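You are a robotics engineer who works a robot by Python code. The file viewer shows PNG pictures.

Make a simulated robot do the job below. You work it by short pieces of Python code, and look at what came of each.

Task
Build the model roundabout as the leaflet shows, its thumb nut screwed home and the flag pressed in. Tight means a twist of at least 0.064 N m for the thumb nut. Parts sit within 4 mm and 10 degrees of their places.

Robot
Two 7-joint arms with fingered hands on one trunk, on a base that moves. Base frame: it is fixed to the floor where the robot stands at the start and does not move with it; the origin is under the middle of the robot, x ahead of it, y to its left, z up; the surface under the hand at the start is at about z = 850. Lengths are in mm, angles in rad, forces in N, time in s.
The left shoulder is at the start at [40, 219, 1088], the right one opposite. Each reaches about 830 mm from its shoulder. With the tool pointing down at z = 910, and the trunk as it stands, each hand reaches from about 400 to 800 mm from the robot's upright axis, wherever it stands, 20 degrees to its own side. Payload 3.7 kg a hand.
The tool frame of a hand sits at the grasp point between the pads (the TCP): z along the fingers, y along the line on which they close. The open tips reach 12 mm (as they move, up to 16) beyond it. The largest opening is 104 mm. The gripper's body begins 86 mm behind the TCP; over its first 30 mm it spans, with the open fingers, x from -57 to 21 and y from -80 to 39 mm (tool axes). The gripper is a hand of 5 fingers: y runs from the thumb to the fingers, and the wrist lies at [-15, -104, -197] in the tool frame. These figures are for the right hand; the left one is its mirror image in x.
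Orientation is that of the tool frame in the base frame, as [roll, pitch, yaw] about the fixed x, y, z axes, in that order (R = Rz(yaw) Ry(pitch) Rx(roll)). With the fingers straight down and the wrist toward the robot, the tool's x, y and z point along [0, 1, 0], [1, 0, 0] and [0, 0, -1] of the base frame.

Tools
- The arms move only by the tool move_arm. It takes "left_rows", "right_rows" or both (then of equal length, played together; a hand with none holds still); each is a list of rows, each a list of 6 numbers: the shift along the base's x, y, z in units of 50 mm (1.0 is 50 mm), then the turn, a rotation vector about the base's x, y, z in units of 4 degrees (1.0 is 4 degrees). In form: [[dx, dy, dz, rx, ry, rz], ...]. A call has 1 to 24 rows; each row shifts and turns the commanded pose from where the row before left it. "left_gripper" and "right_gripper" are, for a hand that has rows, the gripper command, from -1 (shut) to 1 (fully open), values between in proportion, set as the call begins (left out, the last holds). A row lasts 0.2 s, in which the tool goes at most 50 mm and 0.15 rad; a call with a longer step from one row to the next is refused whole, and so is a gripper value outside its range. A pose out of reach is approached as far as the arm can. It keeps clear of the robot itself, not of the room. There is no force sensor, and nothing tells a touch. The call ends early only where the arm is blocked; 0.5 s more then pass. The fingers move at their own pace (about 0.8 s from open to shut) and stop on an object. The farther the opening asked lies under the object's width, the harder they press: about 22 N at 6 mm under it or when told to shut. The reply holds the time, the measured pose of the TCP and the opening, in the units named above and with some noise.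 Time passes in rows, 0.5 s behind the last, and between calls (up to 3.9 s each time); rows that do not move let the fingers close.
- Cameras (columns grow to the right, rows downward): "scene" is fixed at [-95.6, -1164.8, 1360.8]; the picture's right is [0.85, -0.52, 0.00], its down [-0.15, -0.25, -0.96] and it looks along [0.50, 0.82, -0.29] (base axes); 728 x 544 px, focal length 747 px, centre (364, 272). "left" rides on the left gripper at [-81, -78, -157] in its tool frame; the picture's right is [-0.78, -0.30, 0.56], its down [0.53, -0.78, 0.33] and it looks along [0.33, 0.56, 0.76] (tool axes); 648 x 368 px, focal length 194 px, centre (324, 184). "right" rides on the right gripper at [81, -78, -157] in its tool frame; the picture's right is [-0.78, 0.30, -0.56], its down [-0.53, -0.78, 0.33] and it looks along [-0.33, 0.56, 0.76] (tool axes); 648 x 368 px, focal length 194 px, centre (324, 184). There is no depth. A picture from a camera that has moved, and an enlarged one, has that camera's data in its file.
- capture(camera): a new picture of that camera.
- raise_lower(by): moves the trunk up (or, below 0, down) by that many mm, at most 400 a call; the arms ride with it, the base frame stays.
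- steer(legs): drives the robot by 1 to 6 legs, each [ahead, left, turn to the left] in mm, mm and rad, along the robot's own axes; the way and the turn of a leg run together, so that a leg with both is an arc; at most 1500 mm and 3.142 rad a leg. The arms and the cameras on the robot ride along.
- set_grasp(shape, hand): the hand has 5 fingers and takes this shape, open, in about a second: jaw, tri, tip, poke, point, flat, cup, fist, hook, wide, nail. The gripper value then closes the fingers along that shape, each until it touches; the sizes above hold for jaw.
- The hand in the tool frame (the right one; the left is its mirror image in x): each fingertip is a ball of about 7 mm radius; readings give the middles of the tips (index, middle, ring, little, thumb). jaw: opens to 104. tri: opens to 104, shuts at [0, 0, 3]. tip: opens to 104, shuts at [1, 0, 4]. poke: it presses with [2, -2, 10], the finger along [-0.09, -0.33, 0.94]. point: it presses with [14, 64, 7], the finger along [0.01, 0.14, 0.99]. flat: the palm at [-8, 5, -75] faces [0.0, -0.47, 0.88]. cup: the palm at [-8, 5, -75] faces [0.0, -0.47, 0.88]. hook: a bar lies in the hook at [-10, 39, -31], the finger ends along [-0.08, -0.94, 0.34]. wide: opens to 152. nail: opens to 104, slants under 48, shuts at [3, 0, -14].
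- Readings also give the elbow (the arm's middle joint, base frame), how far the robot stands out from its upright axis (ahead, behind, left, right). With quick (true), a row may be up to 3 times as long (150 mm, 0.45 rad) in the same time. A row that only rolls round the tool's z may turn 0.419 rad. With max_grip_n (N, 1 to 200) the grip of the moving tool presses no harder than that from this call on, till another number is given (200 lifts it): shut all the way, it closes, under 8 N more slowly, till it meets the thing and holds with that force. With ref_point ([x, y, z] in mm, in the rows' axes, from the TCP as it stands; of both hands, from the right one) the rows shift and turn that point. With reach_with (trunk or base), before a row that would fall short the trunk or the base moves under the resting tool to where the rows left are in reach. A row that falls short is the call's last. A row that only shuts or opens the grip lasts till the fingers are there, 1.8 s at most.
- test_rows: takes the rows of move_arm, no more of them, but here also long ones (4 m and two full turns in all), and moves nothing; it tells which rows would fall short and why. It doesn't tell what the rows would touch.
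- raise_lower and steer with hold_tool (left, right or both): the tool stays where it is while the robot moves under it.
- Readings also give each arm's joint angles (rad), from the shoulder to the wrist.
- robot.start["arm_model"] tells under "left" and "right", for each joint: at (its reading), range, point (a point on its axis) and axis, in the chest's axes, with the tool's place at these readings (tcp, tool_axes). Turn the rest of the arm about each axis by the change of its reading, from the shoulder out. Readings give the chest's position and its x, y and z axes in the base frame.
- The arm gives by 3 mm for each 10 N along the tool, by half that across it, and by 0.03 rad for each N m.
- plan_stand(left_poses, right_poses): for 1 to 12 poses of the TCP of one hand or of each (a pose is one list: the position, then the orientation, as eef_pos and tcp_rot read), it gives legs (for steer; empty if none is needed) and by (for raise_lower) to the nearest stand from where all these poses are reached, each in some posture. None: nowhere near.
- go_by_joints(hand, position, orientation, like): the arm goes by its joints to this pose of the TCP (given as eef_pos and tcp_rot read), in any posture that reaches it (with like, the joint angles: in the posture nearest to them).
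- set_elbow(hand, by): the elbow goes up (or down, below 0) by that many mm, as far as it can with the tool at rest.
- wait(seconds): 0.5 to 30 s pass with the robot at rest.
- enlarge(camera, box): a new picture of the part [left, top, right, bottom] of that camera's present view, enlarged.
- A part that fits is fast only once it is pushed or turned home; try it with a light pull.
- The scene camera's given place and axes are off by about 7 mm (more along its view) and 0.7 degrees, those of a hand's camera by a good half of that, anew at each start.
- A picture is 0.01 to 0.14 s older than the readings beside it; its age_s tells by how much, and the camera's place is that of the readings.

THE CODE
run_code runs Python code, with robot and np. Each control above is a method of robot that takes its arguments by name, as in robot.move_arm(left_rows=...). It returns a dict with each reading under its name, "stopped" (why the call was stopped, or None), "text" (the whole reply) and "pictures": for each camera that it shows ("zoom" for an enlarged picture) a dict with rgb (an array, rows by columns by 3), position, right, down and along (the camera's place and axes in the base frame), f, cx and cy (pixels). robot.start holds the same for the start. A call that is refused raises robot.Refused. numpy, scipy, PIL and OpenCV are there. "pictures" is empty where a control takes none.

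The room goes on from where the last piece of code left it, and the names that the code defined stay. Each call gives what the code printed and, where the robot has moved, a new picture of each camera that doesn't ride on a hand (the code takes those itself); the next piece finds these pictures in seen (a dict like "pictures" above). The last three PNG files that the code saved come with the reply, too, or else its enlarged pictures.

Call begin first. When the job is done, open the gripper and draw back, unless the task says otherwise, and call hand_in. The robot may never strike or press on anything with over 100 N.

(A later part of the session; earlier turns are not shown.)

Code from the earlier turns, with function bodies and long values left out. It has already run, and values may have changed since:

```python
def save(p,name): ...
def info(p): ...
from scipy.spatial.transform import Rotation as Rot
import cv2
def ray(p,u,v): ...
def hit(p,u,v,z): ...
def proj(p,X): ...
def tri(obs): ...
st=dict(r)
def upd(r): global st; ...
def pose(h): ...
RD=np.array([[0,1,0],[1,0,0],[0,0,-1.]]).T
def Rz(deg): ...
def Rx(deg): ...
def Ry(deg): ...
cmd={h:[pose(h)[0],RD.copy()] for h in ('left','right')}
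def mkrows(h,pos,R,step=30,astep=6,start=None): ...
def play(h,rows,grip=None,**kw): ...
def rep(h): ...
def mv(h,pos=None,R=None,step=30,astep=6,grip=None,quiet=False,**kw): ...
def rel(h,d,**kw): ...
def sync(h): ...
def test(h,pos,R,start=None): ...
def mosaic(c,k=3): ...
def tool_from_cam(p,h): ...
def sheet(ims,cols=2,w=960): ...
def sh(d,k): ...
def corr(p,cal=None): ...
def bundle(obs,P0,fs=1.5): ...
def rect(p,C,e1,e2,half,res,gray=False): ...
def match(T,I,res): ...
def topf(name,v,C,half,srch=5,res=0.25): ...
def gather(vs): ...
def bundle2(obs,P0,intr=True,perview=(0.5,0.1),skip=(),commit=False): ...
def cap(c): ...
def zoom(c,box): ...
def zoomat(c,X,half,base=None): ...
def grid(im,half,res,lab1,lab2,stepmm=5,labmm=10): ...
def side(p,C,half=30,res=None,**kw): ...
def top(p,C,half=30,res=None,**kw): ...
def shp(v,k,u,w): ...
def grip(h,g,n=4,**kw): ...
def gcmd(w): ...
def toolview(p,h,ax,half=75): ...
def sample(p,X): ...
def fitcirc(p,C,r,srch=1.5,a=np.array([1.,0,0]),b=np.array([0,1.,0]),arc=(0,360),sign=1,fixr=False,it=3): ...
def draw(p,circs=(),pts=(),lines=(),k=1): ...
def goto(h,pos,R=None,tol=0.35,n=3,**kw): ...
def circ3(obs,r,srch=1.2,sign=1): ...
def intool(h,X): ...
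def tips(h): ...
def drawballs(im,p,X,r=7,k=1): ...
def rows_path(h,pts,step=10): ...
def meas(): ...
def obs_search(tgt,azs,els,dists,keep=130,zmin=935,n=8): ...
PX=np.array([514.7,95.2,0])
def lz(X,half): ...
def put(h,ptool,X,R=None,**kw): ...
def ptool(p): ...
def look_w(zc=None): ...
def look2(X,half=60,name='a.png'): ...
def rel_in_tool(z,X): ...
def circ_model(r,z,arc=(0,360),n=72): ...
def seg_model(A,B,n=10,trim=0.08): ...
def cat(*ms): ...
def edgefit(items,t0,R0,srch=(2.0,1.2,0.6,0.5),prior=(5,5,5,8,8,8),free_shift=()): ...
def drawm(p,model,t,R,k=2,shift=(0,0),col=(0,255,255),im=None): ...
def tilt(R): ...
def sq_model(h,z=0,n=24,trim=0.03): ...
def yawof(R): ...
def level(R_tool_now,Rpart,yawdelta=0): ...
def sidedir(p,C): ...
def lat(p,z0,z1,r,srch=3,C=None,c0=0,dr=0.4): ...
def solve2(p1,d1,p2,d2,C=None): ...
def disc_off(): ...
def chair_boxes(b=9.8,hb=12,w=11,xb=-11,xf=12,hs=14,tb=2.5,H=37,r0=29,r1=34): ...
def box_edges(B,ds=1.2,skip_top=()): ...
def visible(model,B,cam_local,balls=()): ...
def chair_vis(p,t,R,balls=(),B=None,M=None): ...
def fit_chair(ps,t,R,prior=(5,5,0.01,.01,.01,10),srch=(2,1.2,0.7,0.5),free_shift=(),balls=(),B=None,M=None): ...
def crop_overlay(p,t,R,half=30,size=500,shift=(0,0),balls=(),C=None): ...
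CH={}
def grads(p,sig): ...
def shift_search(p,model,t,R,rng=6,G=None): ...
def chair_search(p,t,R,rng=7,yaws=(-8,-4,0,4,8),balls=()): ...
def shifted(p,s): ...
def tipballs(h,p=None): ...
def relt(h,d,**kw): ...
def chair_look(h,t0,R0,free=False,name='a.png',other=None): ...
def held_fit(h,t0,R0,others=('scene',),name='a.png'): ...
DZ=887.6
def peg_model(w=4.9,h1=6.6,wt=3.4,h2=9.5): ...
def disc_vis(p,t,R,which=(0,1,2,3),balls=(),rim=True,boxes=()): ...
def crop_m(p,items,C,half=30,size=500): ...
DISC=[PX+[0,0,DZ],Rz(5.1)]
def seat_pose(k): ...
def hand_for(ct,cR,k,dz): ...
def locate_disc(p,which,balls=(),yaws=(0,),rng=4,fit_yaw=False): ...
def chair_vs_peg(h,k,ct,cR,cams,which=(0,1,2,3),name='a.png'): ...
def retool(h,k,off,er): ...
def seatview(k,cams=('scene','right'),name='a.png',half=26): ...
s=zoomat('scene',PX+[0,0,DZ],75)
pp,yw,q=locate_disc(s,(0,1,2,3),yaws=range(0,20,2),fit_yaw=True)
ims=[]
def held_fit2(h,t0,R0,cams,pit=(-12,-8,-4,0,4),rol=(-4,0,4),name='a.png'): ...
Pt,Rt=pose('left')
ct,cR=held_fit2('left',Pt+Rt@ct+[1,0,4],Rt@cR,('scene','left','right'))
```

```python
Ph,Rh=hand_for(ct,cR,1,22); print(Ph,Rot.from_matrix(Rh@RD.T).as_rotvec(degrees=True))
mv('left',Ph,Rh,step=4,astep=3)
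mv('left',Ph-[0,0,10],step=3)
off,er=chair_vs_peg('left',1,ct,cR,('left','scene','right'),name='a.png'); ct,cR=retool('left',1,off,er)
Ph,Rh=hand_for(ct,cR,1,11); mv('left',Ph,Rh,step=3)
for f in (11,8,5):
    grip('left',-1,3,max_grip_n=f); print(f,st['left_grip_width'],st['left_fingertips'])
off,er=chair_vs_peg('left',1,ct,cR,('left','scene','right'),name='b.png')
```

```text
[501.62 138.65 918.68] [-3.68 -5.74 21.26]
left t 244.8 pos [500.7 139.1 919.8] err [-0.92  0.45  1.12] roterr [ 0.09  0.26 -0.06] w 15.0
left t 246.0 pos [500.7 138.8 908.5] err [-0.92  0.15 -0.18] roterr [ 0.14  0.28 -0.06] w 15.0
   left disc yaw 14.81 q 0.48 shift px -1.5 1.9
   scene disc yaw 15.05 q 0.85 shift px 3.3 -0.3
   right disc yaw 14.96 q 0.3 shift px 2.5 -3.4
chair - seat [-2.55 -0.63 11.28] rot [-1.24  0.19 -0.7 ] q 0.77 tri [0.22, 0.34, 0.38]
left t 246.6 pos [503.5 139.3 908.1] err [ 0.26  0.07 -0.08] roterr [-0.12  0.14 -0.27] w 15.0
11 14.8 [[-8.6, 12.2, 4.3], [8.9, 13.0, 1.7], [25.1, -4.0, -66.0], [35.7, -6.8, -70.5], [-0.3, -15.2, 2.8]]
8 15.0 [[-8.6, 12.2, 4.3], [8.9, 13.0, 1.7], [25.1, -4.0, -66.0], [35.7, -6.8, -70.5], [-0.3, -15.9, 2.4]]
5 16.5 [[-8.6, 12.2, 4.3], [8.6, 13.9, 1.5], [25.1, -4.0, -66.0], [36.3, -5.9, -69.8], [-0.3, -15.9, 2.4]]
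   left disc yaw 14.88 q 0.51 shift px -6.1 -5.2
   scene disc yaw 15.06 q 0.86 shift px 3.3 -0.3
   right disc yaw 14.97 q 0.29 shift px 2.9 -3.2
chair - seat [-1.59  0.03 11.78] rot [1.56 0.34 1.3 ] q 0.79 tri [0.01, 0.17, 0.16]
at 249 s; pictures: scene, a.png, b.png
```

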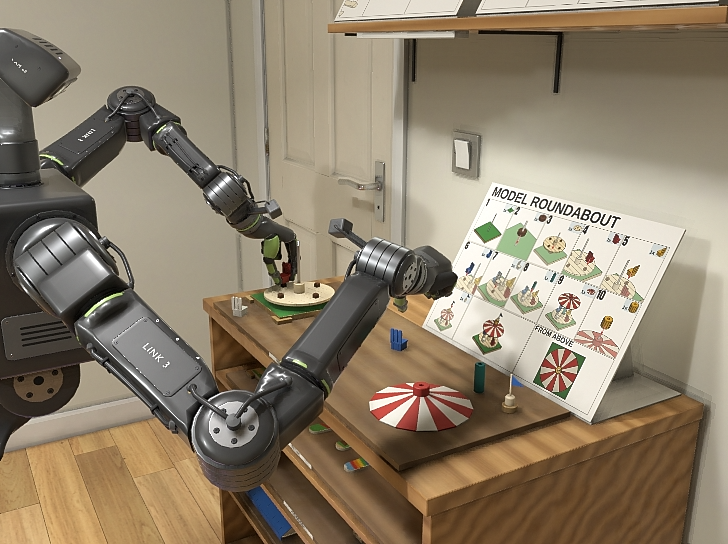

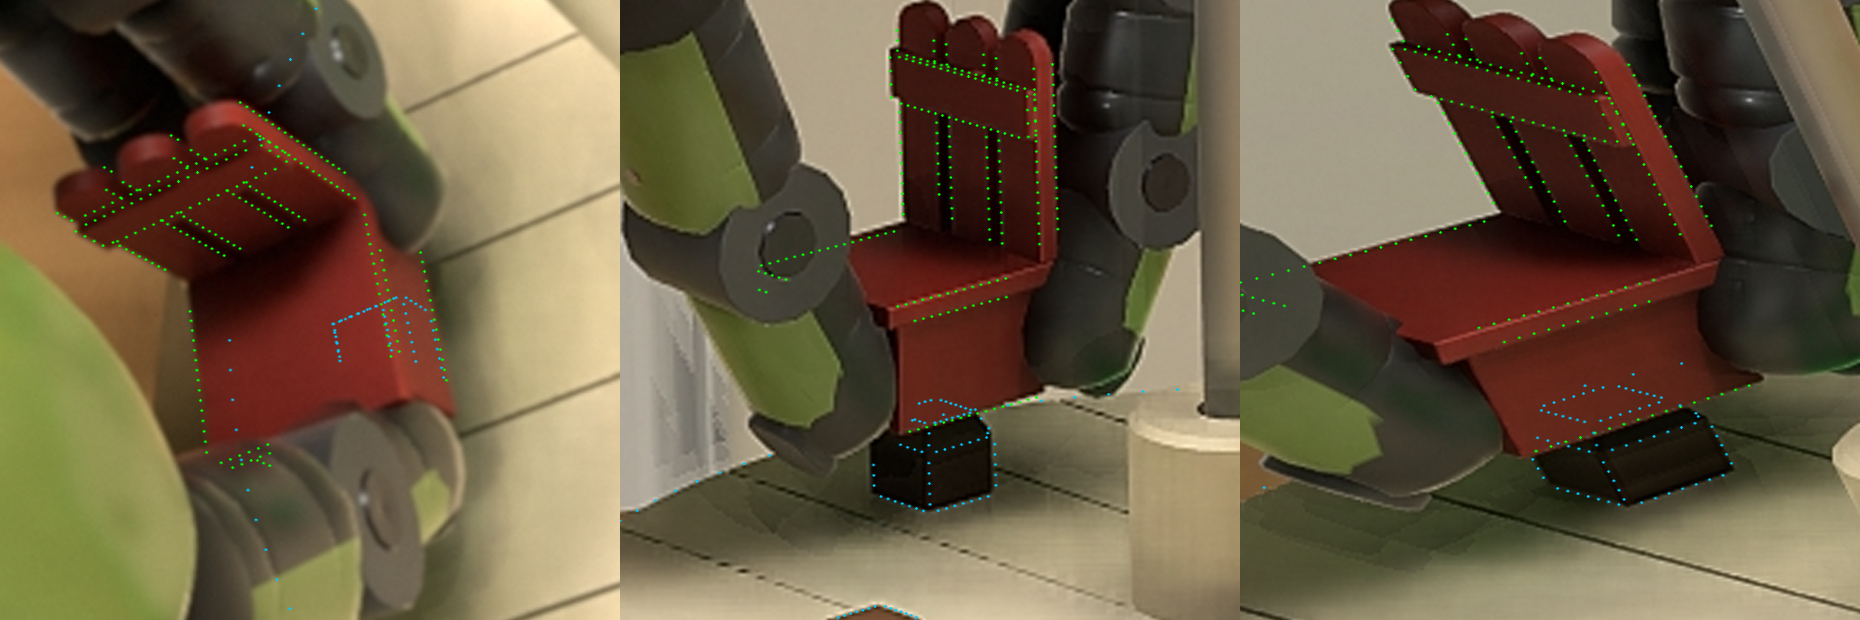

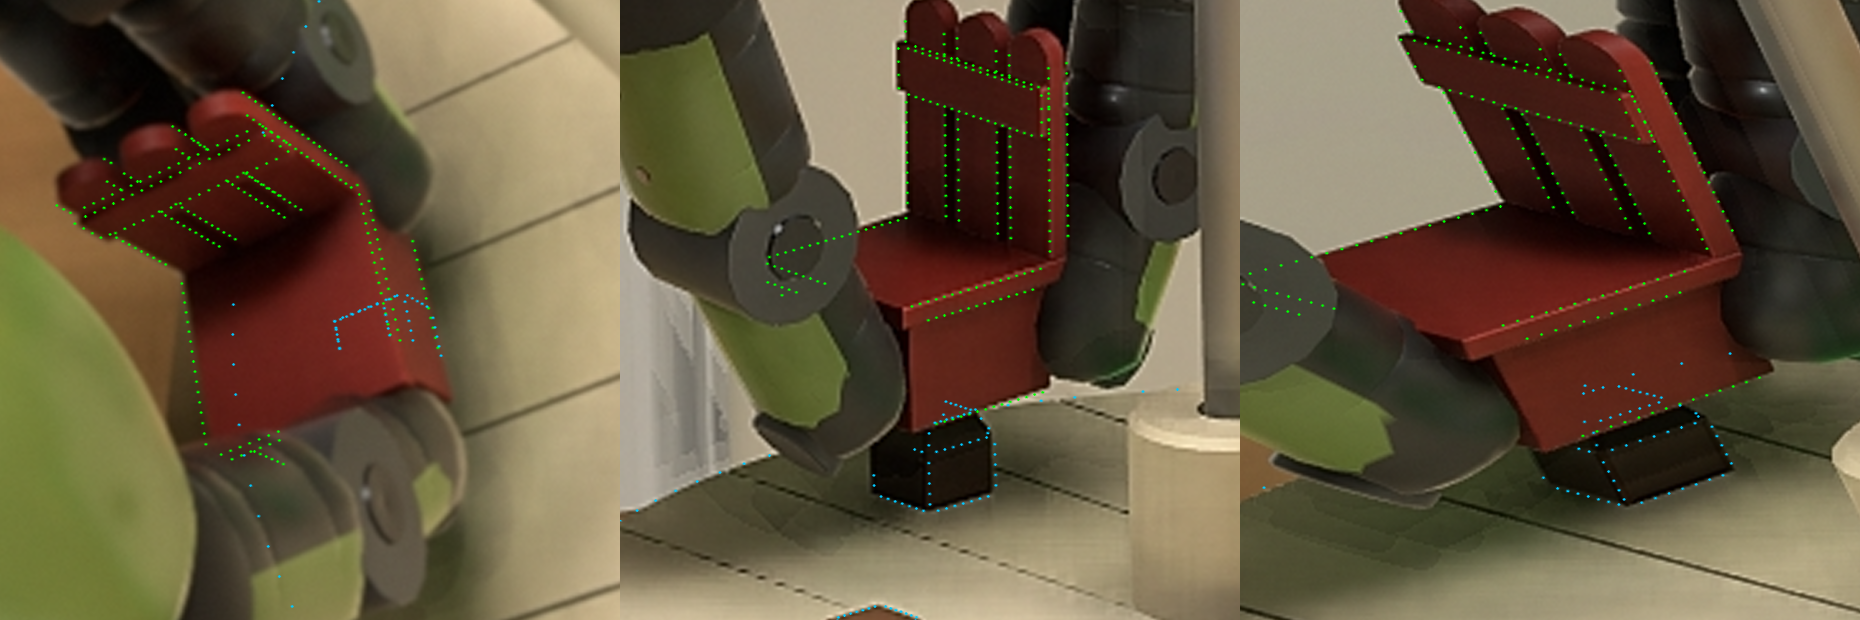

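```python
def align(h,k,cams,dz=10.8,tol=0.7,n=4,which=(0,1,2,3)):
    global ct,cR,off,er
    for i in range(n):
        ts,Rs=seat_pose(k); Rc=Rot.from_rotvec(er,degrees=True).as_matrix()@Rs
        dR=Rot.from_rotvec(-0.7*np.array(er),degrees=True).as_matrix() if np.linalg.norm(er)>1.2 else np.eye(3)
        g=0.8 if np.linalg.norm(off[:2])>1.5 else 0.6
        Pt=cmd[h][0]; cb=cmd[h][1]@ct
        mv(h,Pt+cb-dR@cb+np.array([-g*off[0],-g*off[1],dz-off[2]]),dR@cmd[h][1],step=3,quiet=True)
        off,er=chair_vs_peg(h,k,ct,cR,cams,which); ct,cR=retool(h,k,off,er)
        if np.linalg.norm(off[:2])<tol and np.linalg.norm(er)<2.5: return True
    return False
ct,cR=retool('left',1,off,er)
ok=align('left',1,('left','scene','right'))
if ok:
    rel('left',[0,0,5.8-off[2]],step=1); seatview(1,name='b.png')
```

```text
left disc yaw 14.98 q 0.52 shift px 1.5 -5.7
   scene disc yaw 15.03 q 0.85 shift px 3.3 -0.3
   right disc yaw 14.96 q 0.27 shift px 2.9 -3.5
chair - seat [ 0.26  0.5  10.33] rot [-0.82 -0.04 -0.07] q 0.82 tri [0.03, 0.34, 0.32]
left t 251.3 pos [505.2 140.6 903.3] err [0.75 1.27 0.59] roterr [ 0.23  0.09 -0.1 ] w 15.9
at 251 s; pictures: scene, a.png, b.png
```

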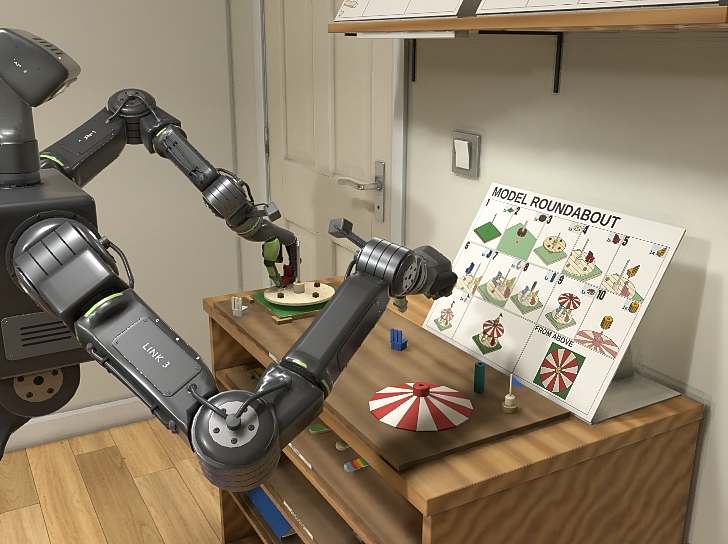

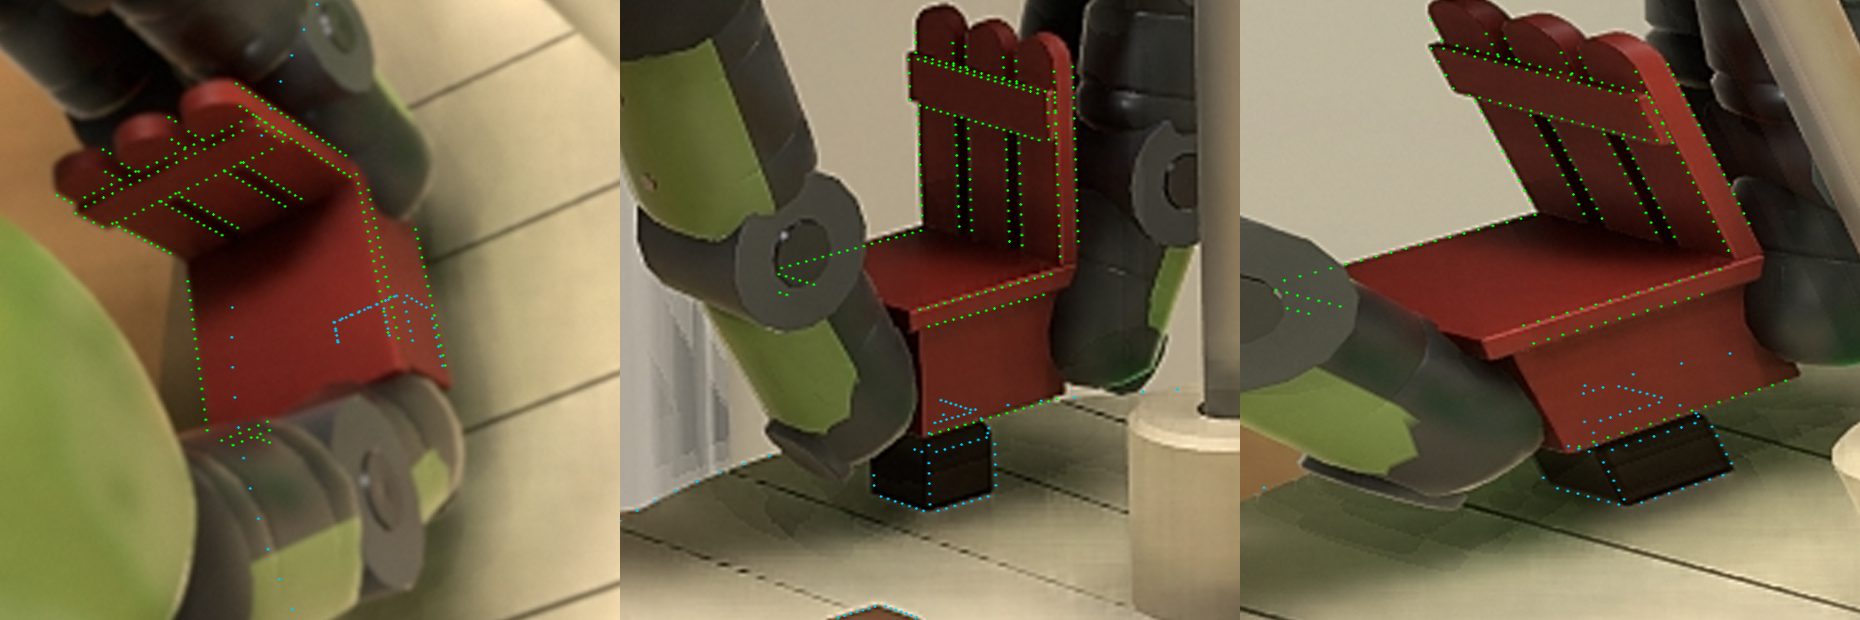

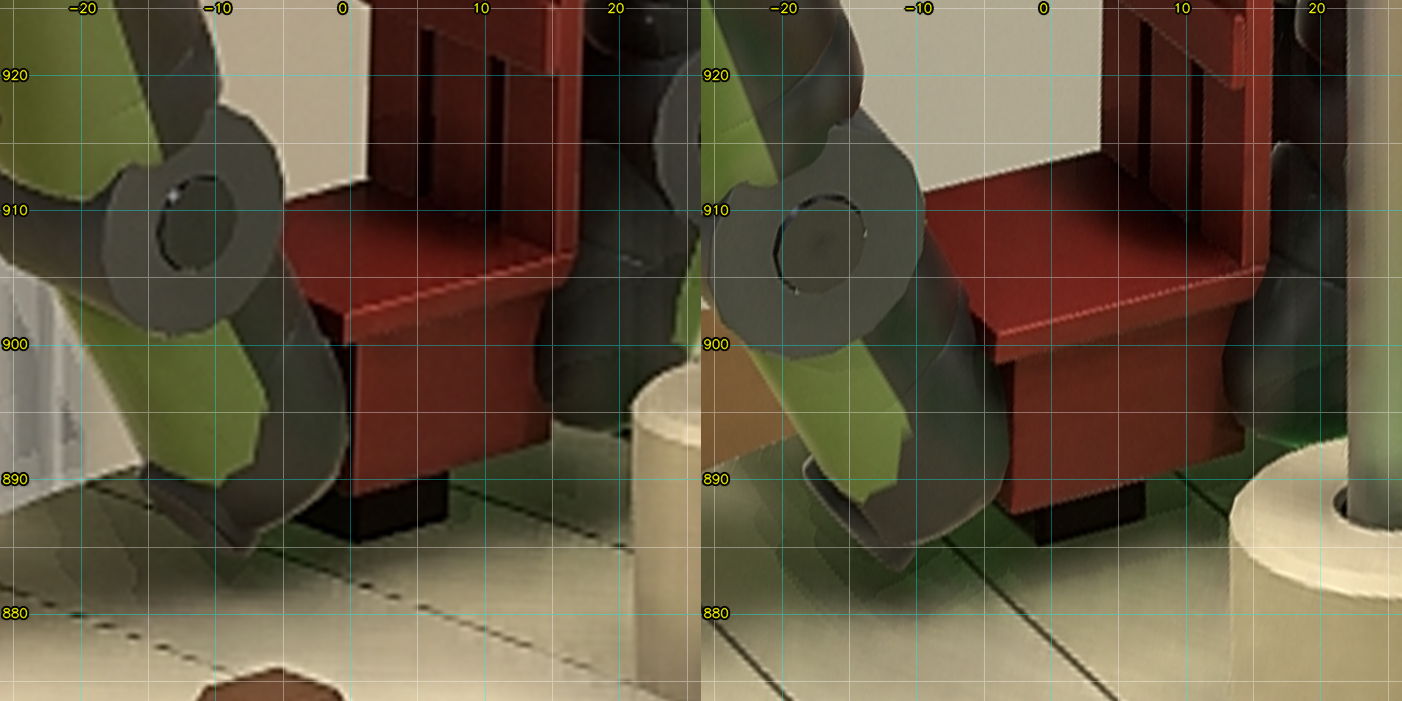

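```python
for w in (21,26,36):
    grip('left',gcmd(w),1); print(w,st['left_grip_width'],st['left_fingertips'])
seatview(1,name='a.png')
rel('left',cmd['left'][1]@np.array([0,0,-12.])*0+np.array([-1,-0.3,20]),step=5)
rel('left',[0,0,45],step=10)
seatview(1,name='b.png')
```

```text
21 20.9 [[-7.7, 16.6, 3.9], [10.0, 17.5, 3.3], [24.5, -6.6, -58.9], [36.1, -7.7, -64.9], [-0.4, -18.3, 2.7]]
26 26.1 [[-8.1, 20.4, 4.5], [9.3, 19.6, 3.9], [25.4, -7.3, -55.9], [36.7, -7.8, -60.9], [1.1, -20.9, 2.5]]
36 35.7 [[-7.0, 25.1, 4.3], [8.5, 25.2, 4.0], [25.4, -7.3, -55.9], [36.7, -7.8, -60.9], [-0.3, -26.3, 2.8]]
left t 255.1 pos [504.  140.4 921.2] err [ 0.55  1.37 -1.51] roterr [ 0.21 -0.04 -0.21] w 35.9
left t 256.5 pos [504.  138.9 967.8] err [ 0.55 -0.13  0.09] roterr [ 0.4  -0.03 -0.09] w 35.9
at 256 s; pictures: scene, a.png, b.png
```

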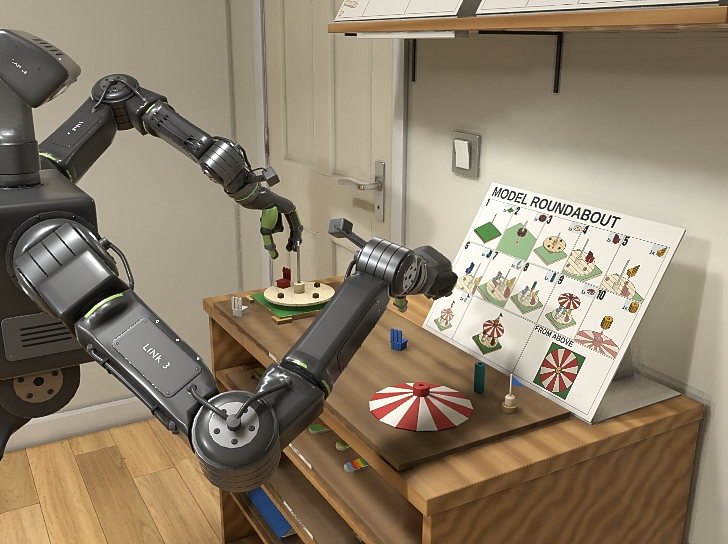

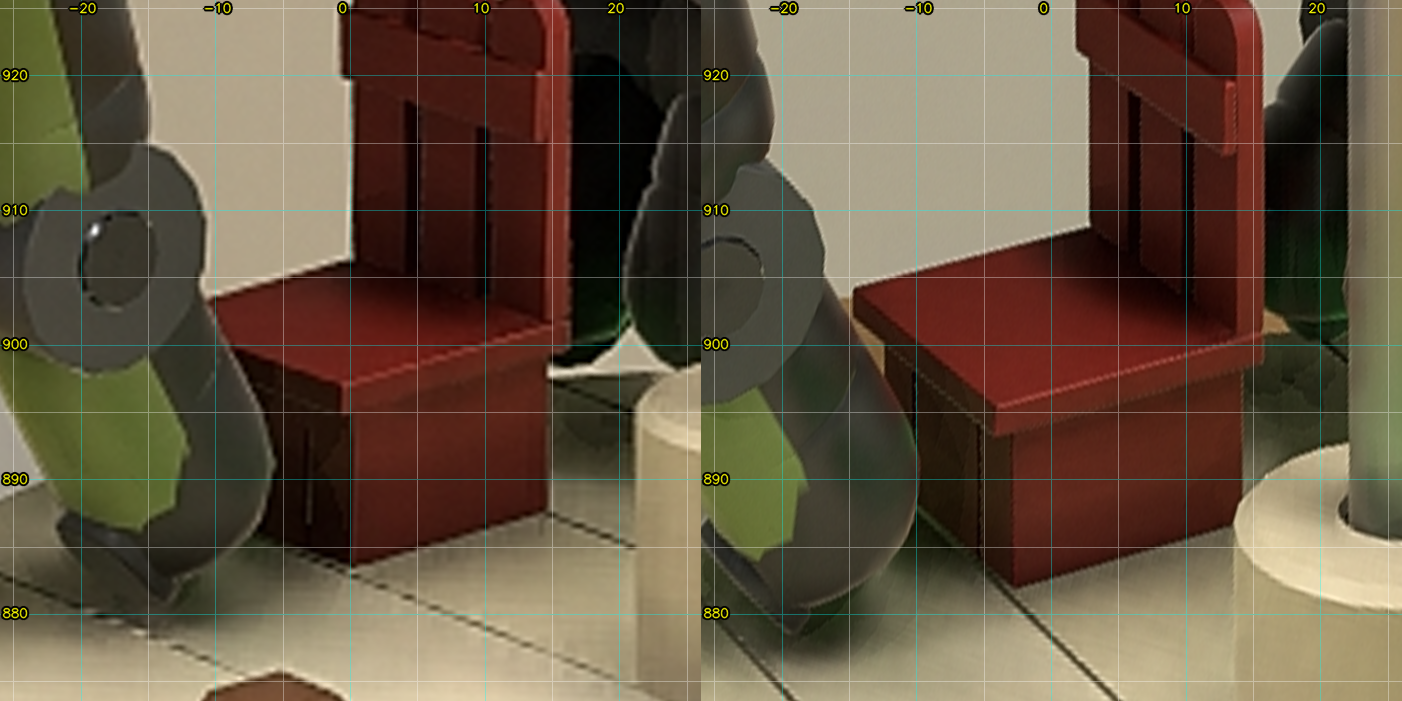

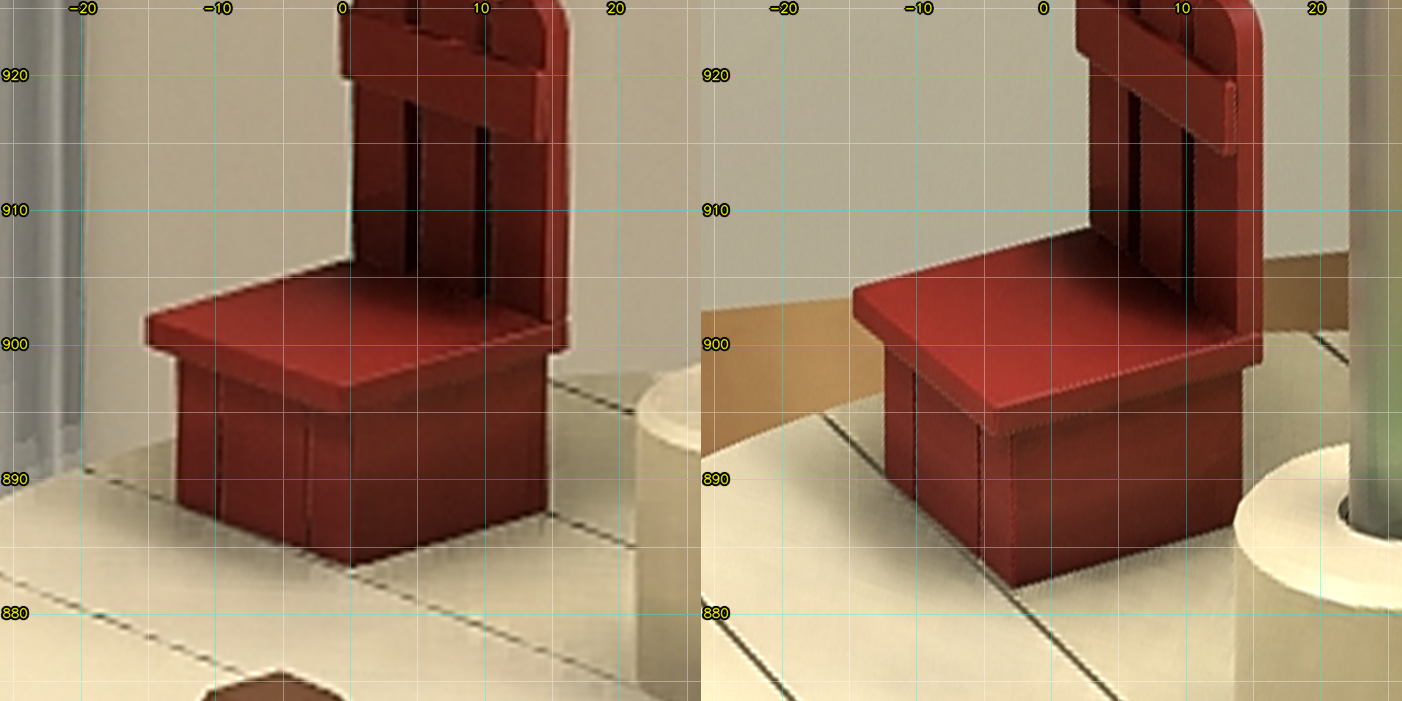

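```python
def placed_check(k,cams,which=(0,1,2,3),yaws=range(-4,5,2),name='a.png'):
    ps=[];yw=[]
    for c in cams:
        ts,Rs=seat_pose(k); p=zoomat(c,(ts+PX+[0,0,DZ])/2+[0,0,10],62)
        pp,y,q=locate_disc(p,which,[(ts+[0,0,10],16)],yaws=yaws,fit_yaw=True); ps.append(p); yw.append(y); print('  ',c,round(y,2),round(q,2))
    DISC[1]=Rz(np.median(yw)); ts,Rs=seat_pose(k)
    ps=[locate_disc(p,which,[(ts+[0,0,10],16)])[0] for p in ps]
    t,R,q,_=fit_chair(ps,ts,Rs,prior=(3,3,3,4,4,4),srch=(1.2,0.8,0.5))
    print('disc yaw',round(yawof(DISC[1]),2),'chair - seat',t-ts,Rot.from_matrix(R@Rs.T).as_rotvec(degrees=True),round(q,2)); td,Rd=DISC
    save(sheet([crop_m(p,[(t+chair_vis(p,t,R)[0]@R.T,(0,255,0)),(td+disc_vis(p,td,Rd,which)[0]@Rd.T,(0,200,255))],ts+[0,0,16],32,620) for p in ps],len(ps),620),name)
placed_check(1,('scene','left','right'),which=(0,2,3))
```

```text
scene 14.78 0.89
   left 15.05 0.66
   right 14.85 0.63
disc yaw 14.85 chair - seat [-0.32  0.3   0.05] [-0.44  0.13  1.31] 0.93
at 256 s; pictures: a.png
```

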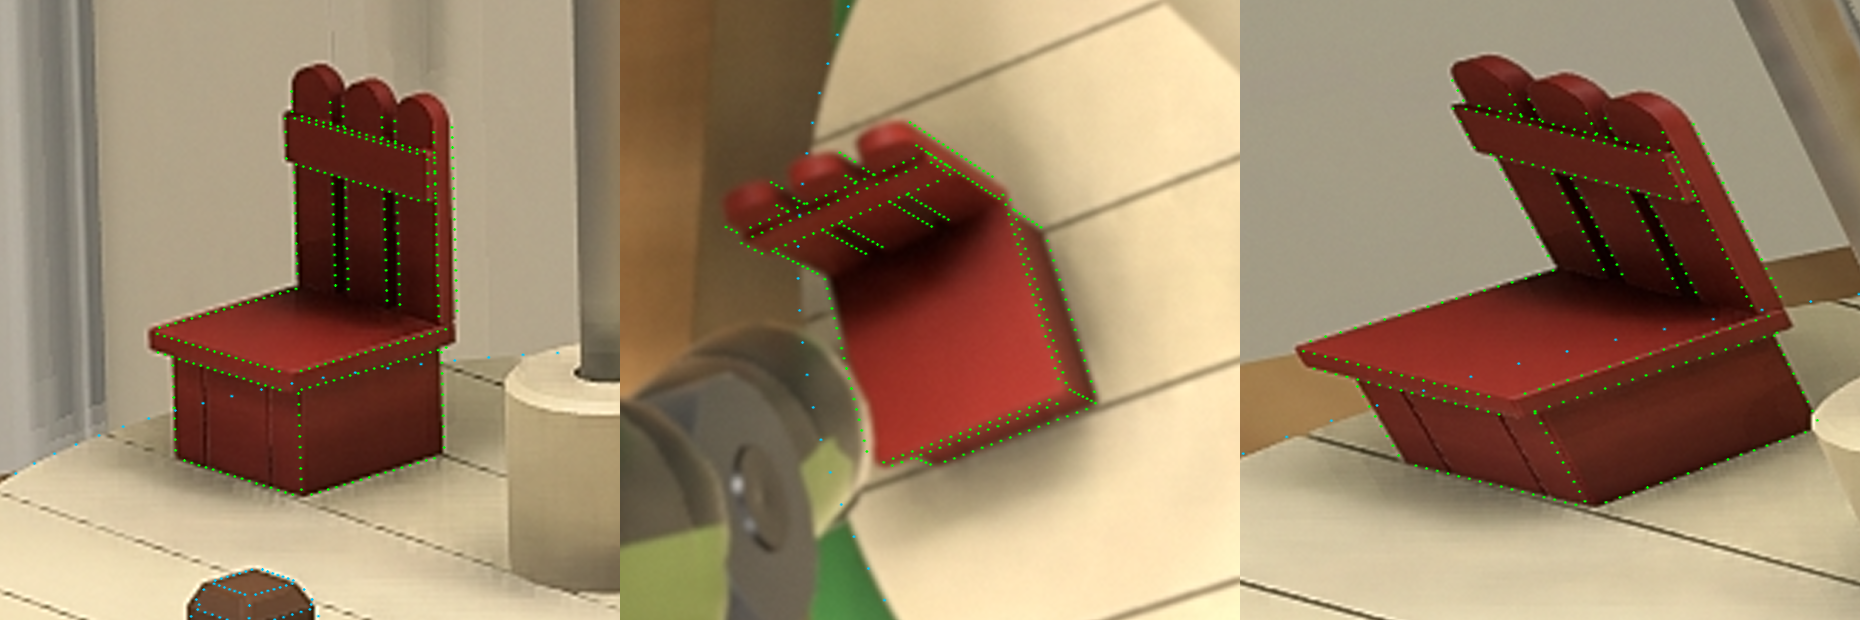

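```python
mv('left',[500,230,1020],step=25); mv('left',[500,300,1060],Rz(-20)@RD)
upd(robot.set_grasp(shape='fist',hand='left'))
LOBS=(np.array([560.,290,1000]),Rz(-50)@Ry(-50)@RD)
mv('left',*LOBS); print(st['left_elbow'],st['left_joint angles'])
upd(robot.set_elbow(hand='right',by=130)); print(st['right_elbow'])
ty,Ry_=CH['yellow']; RH=Rz(yawof(Ry_))@RD
mv('right',[580,-150,1000],Rz(-20)@RD); grip('right',gcmd(34),1,max_grip_n=4)
mv('right',[ty[0],ty[1],980],RH); mv('right',[ty[0],ty[1],925],RH,step=15); print(st['right_elbow'],st['right_joint angles'])
t,R,p=chair_look('right',ty,Ry_,other='scene')
```

```text
left t 258.0 pos [ 500.   229.9 1019.5] err [ 0.  -0.1 -0.5] roterr [ 0.25  0.04 -0.1 ] w 35.9
left t 259.9 pos [ 498.2  300.7 1061. ] err [-1.8  0.7  1. ] roterr [-0.18 -0.15 -0.21] w 35.9
left t 264.7 pos [ 560.2  293.1 1000.4] err [0.2 3.1 0.4] roterr [0.1  0.16 0.05] w 0.0
[142.0, 518.8, 1044.5] [1.079, 1.276, -1.07, 1.55, 2.878, -0.637, -1.459]
[133.3, -523.7, 1071.2]
right t 269.0 pos [ 581.8 -148.3 1002.1] err [1.8 1.7 2.1] roterr [-0.48  0.02  0.07] w 34.4
right t 271.0 pos [633.  -11.5 979.7] err [ 1.5   1.24 -0.3 ] roterr [-0.11  0.3   0.01] w 32.5
right t 272.1 pos [632.3 -12.5 925.7] err [0.8  0.24 0.7 ] roterr [-0.06  0.01  0.06] w 32.5
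[352.3, -175.7, 1113.3] [1.651, -0.077, -1.587, 0.853, -2.142, 1.667, -1.501]
chair [630.95 -13.35 860.5 ] yaw -42.7 score 3.12 0.9 in tool [-1.31 -0.84 66.37] tips [8.8, 25.6, 3.7] [-7.6, 23.9, 3.6] [0.2, -24.6, 2.9]
at 272 s; pictures: scene, a.png
```

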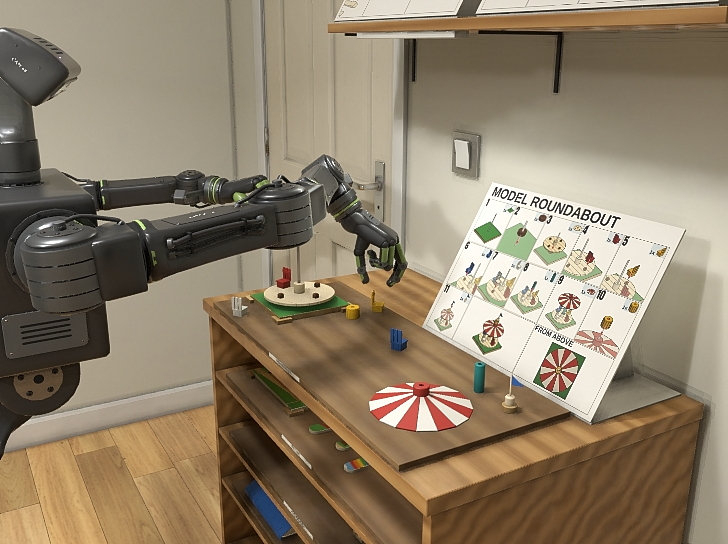

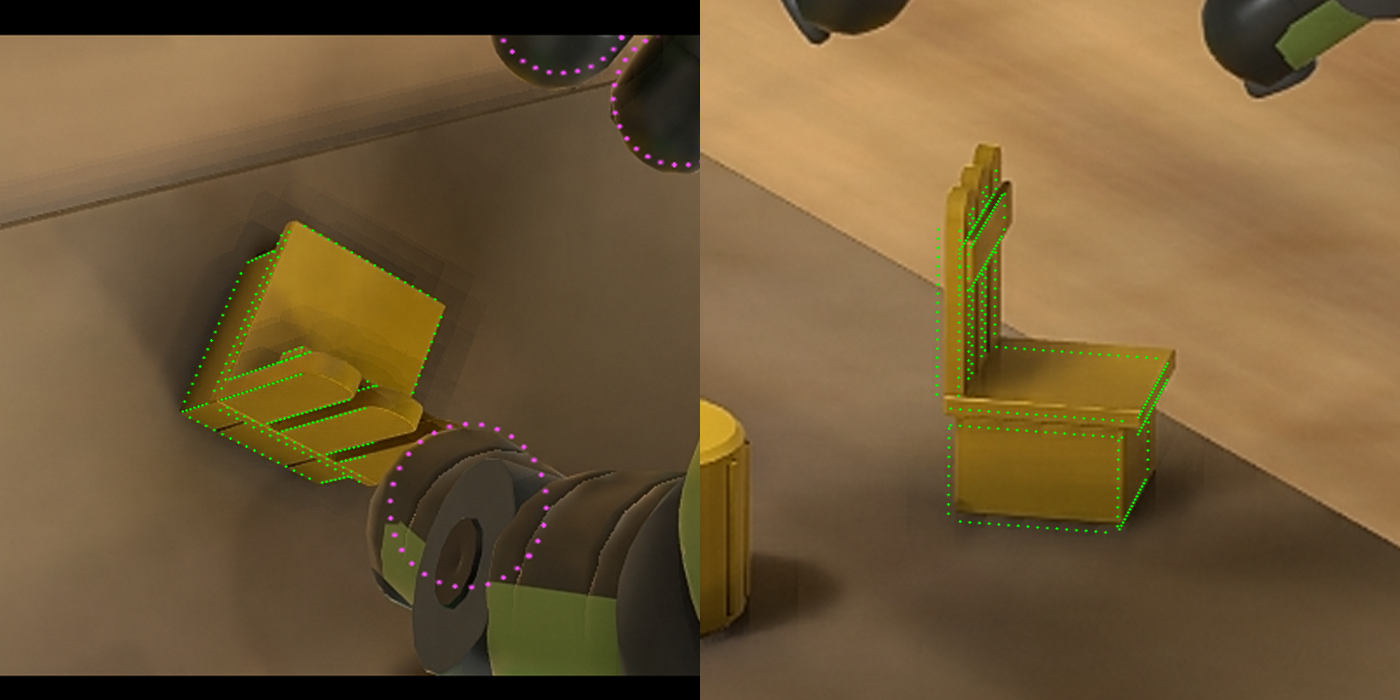

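```python
def pick_chair(h,t,R,other='scene',zt=878.0):
    e=rel_in_tool(p,t)
    rel(h,cmd[h][1]@np.array([0.8*(e[0]-0.3),0.8*e[1],0])*[1,1,0]+[0,0,890-cmd[h][0][2]],step=7,quiet=True)
    t,R,p2=chair_look(h,t,R,other=other); e=rel_in_tool(p2,t)
    if np.linalg.norm(e[:2])>3.5: print('not centred'); return None
    rel(h,cmd[h][1]@np.array([0.6*(e[0]-0.3),0.6*e[1],0])*[1,1,0]+[0,0,zt-cmd[h][0][2]],step=4,quiet=True)
    for i in range(5):
        t,R,p2=chair_look(h,t,R,other=other); e=rel_in_tool(p2,t)
        if abs(e[0]-0.3)<0.8 and abs(e[1])<1.5 and 16.0<e[2]<18.8: return t,R
        rel(h,cmd[h][1]@np.array([0.6*(e[0]-0.3),0.6*e[1],0.6*(e[2]-17.4)]),step=3,quiet=True)
    print('not settled'); return None
res=pick_chair('right',t,R)
if res:
    t,R=res
    grip('right',-1,1,max_grip_n=4); grip('right',-1,3); print(st['right_grip_width'],st['right_fingertips'])
    rel('right',[0,0,40],step=8)
    ct,cR=held_fit2('right',t+[0,0,40],R,('scene','right'),pit=(-4,0,4),name='b.png')
```

```text
chair [633.1 -12.1 860.5] yaw -42.5 score 2.78 0.94 in tool [ 1.03 -0.36 30.17] tips [8.8, 25.6, 3.7] [-7.6, 23.9, 3.6] [0.2, -24.6, 2.9]
chair [631.08 -12.56 860.5 ] yaw -42.8 score 2.66 0.93 in tool [ 0.82 -0.16 18.6 ] tips [8.8, 25.6, 3.7] [-7.6, 23.9, 3.6] [0.2, -24.6, 2.9]
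17.5 [[8.6, 16.6, 5.5], [-8.8, 17.2, 4.0], [-24.4, -5.4, -62.2], [-36.2, -7.6, -68.4], [-0.1, -16.8, 3.2]]
right t 278.5 pos [631.7 -13.6 918.1] err [ 1.43 -0.85  0.1 ] roterr [-0.06  0.01  0.06] w 19.6
search 0 4 [0.43, 0.43] held chair [631.01 -13.05 901.84] yaw -40.2 tilt [ 2.03 -0.8 ] q 0.85 in tool [-0.06 -0.89 16.26]
at 278 s; pictures: scene, a.png, b.png
```

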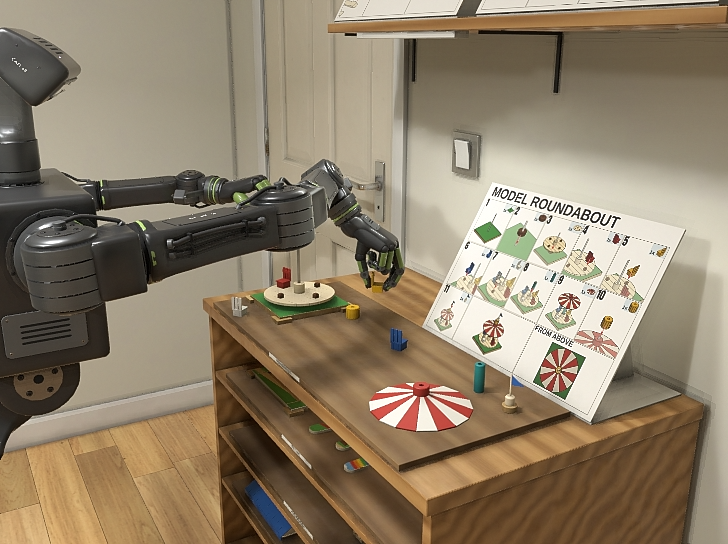

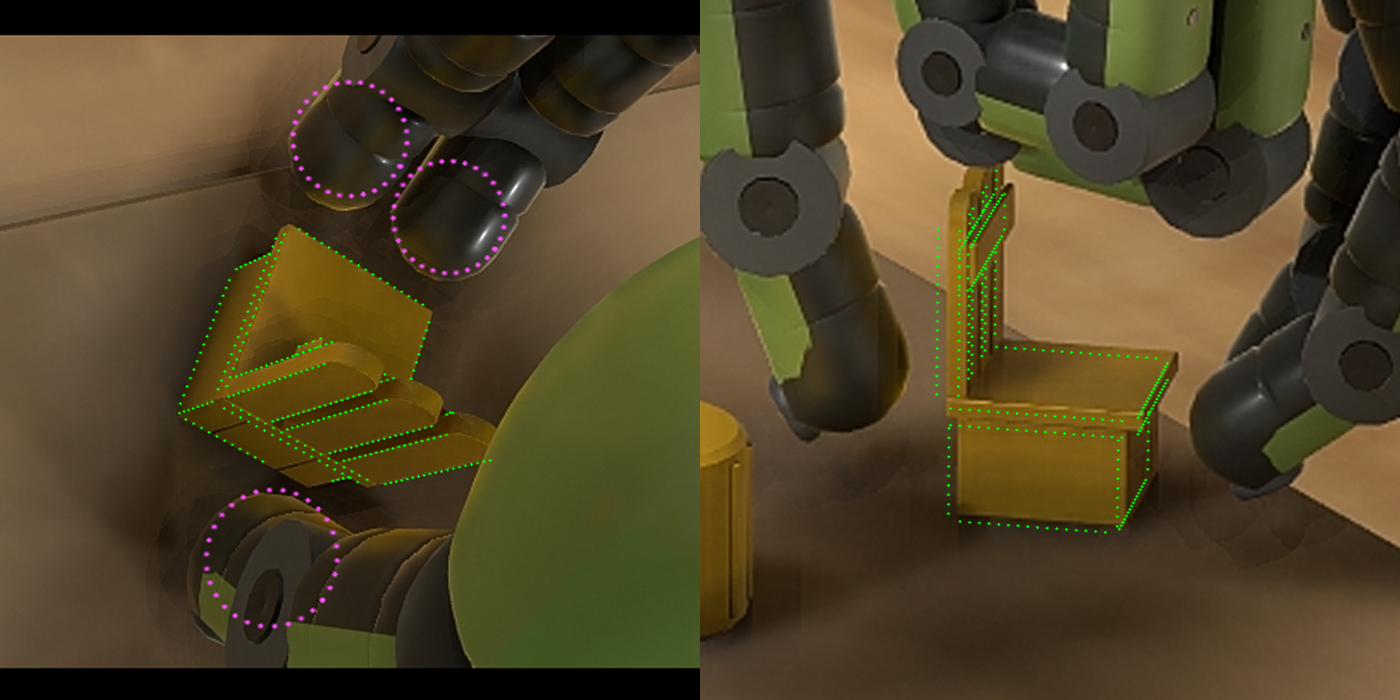

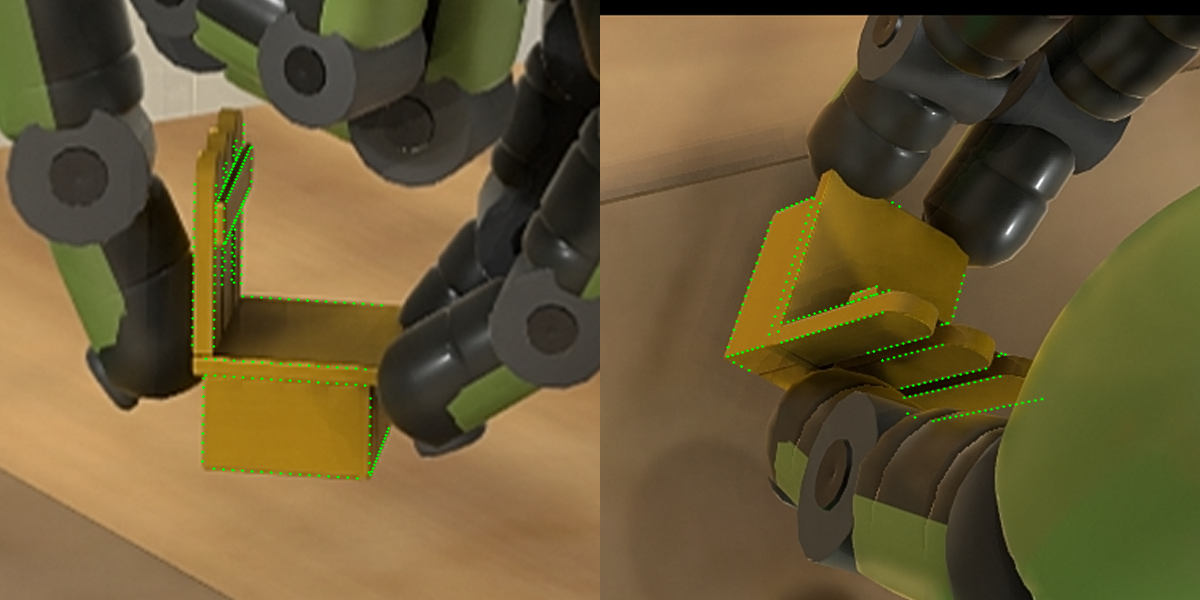

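```python
Ph,Rh=hand_for(ct,cR,2,16); print(Ph,Rot.from_matrix(Rh@RD.T).as_rotvec(degrees=True))
mv('right',[620,-15,1000],step=20); mv('right',[480,-20,1030],Rh,step=25); mv('right',[Ph[0]-5,Ph[1],1030],step=25); print(st['right_elbow'],st['right_joint angles'])
print(test('right',Ph,Rh).split('\n')[0])
mv('right',Ph+[0,0,15],step=15); mv('right',Ph,step=5); print(st['right_elbow'],st['right_joint angles'],st['right_fingertips'])
save(cap('left'),'b.png')
off,er=chair_vs_peg('right',2,ct,cR,('right','scene','left'),which=(0,2,3))
```

```text
[469.46  82.5  919.86] [ -2.33   0.71 -78.2 ]
right t 280.0 pos [622.1 -15.7 999.8] err [ 2.1 -0.7 -0.2] roterr [-0.06  0.01  0.06] w 19.6
right t 281.7 pos [ 483.5  -20.8 1030.8] err [ 3.5 -0.8  0.8] roterr [ 0.16  0.13 -0.09] w 17.3
right t 283.1 pos [ 470.4   60.9 1028.7] err [  5.94 -21.6   -1.3 ] roterr [0.14 0.24 0.03] w 17.3
[291.7, -95.0, 1235.8] [2.121, -0.346, -1.965, 0.894, -1.215, 2.019, -0.768]
every row is in reach
right t 285.0 pos [475.2  60.9 935. ] err [  5.74 -21.6    0.14] roterr [0.16 0.13 0.03] w 18.8
right t 285.8 pos [474.4  60.3 919.7] err [  4.94 -22.2   -0.16] roterr [0.14 0.24 0.03] w 17.8
[332.2, -103.6, 1156.3] [1.81, -0.297, -1.833, 1.0, -1.517, 2.002, -0.599] [[8.7, 16.5, 5.0], [-8.8, 16.7, 3.2], [-25.2, -5.4, -62.1], [-36.2, -7.6, -68.4], [0.1, -17.6, 3.2]]
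   right disc yaw 14.64 q 0.3 shift px 1.0 -3.6
   scene disc yaw 14.82 q 0.86 shift px 3.8 -0.3
   left disc yaw 15.48 q 0.45 shift px 1.3 -5.4
chair - seat [  5.35 -21.3   15.52] rot [ 1.34  3.09 -2.53] q 0.62 tri [0.39, 0.43, 0.31]
at 286 s; pictures: scene, b.png, a.png
```

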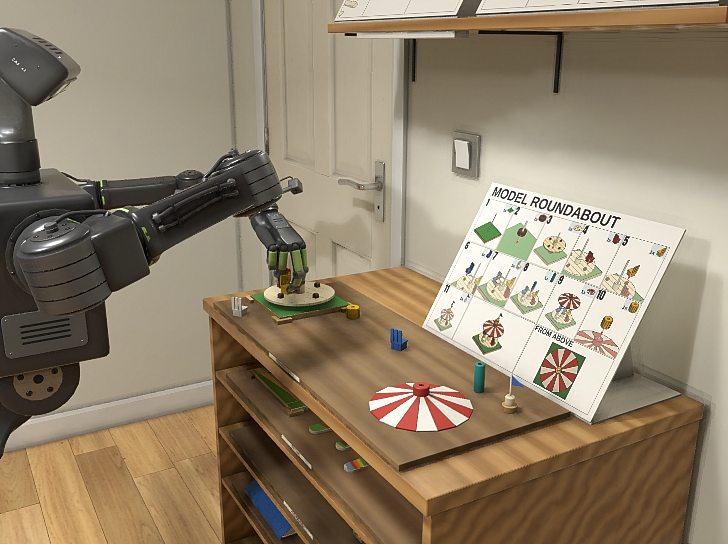

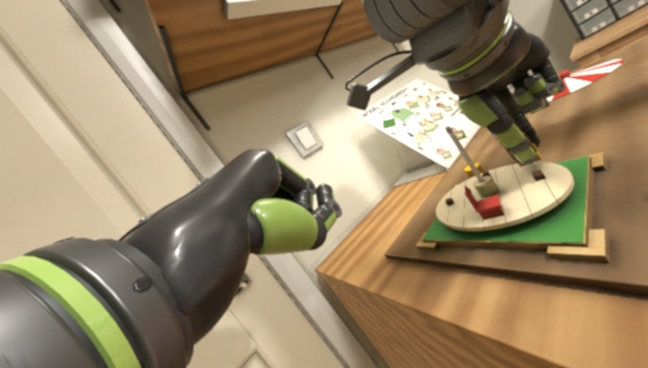

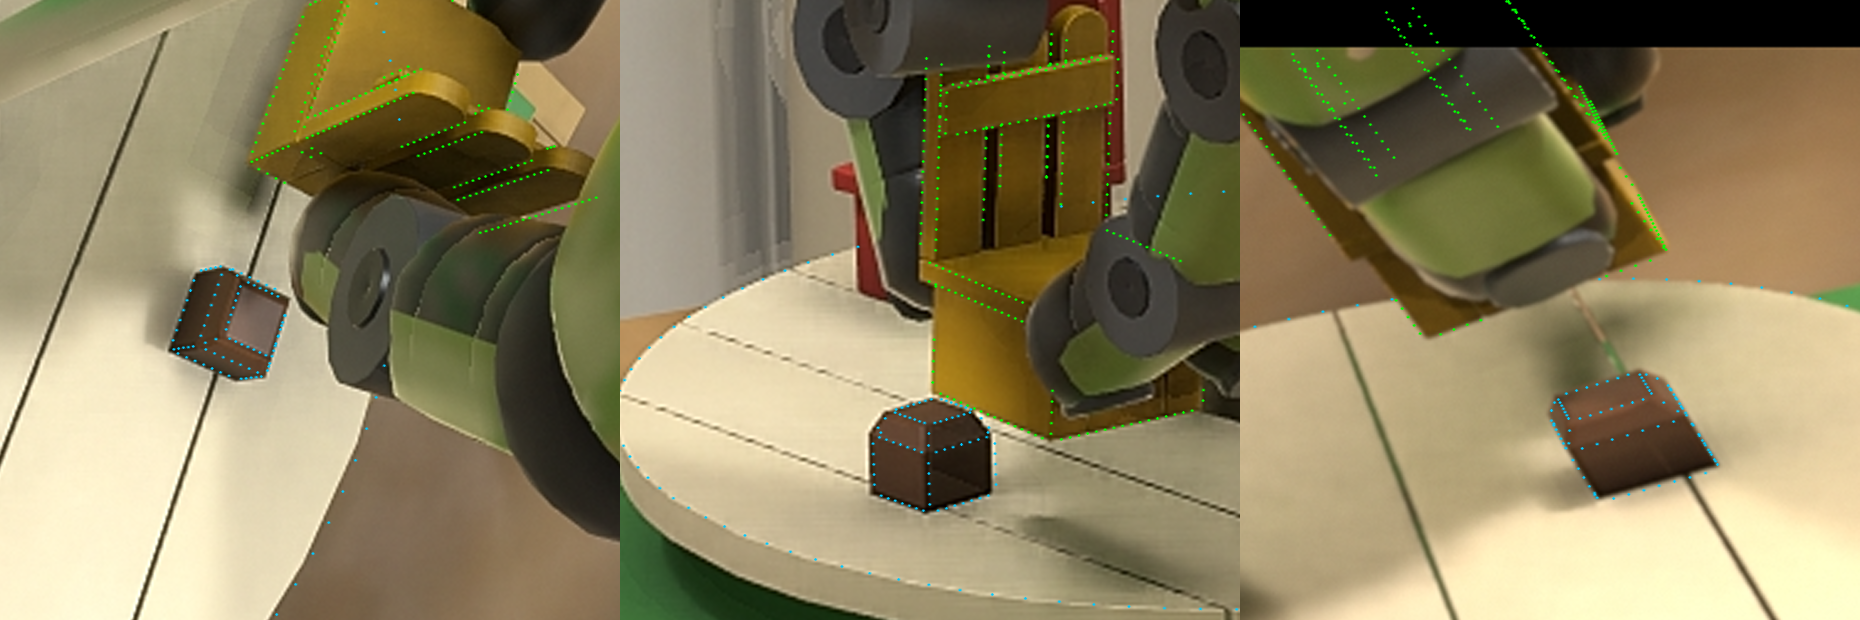

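```python
def play(h,rows,grip=None,slack=6,**kw):
    for i in range(0,len(rows),24):
        a={h+'_rows':rows[i:i+24]}
        if grip is not None: a[h+'_gripper']=float(grip)
        r=upd(robot.move_arm(**a,**kw))
        for w in rows[i:i+24]:
            cmd[h][0]=cmd[h][0]+np.array(w[:3])*50
            cmd[h][1]=Rot.from_rotvec(np.array(w[3:])*4,degrees=True).as_matrix()@cmd[h][1]
        p,R=pose(h); ea=np.degrees(Rot.from_matrix(R@cmd[h][1].T).magnitude())
        if r.get('stopped') or 'short' in r['text'] or np.linalg.norm(p-cmd[h][0])>slack or ea>3:
            print('!!',[l for l in r['text'].split('\n') if not l.startswith(('left_','right_','chest','trunk','robot x','stands'))],st[h+'_joint angles']); rep(h)
            raise RuntimeError('move fell short')
    return r
cmd['right'][0]=cmd['right'][0]+np.array([5.3,-21.8,0])
print(test('right',Ph,Rh)); print(test('right',Ph-[0,0,15],Rh))
```

```text
every row is in reach
right fingertips at the last pose, as now bent (base frame): [[481.0, 68.0, 915.0], [463.0, 64.0, 917.0], [445.0, 84.0, 983.0], [434.0, 84.0, 989.0], [465.0, 100.0, 917.0]]
every row is in reach
right fingertips at the last pose, as now bent (base frame): [[481.0, 68.0, 900.0], [463.0, 64.0, 902.0], [445.0, 84.0, 968.0], [434.0, 84.0, 974.0], [465.0, 100.0, 902.0]]
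at 286 s; pictures: scene
```

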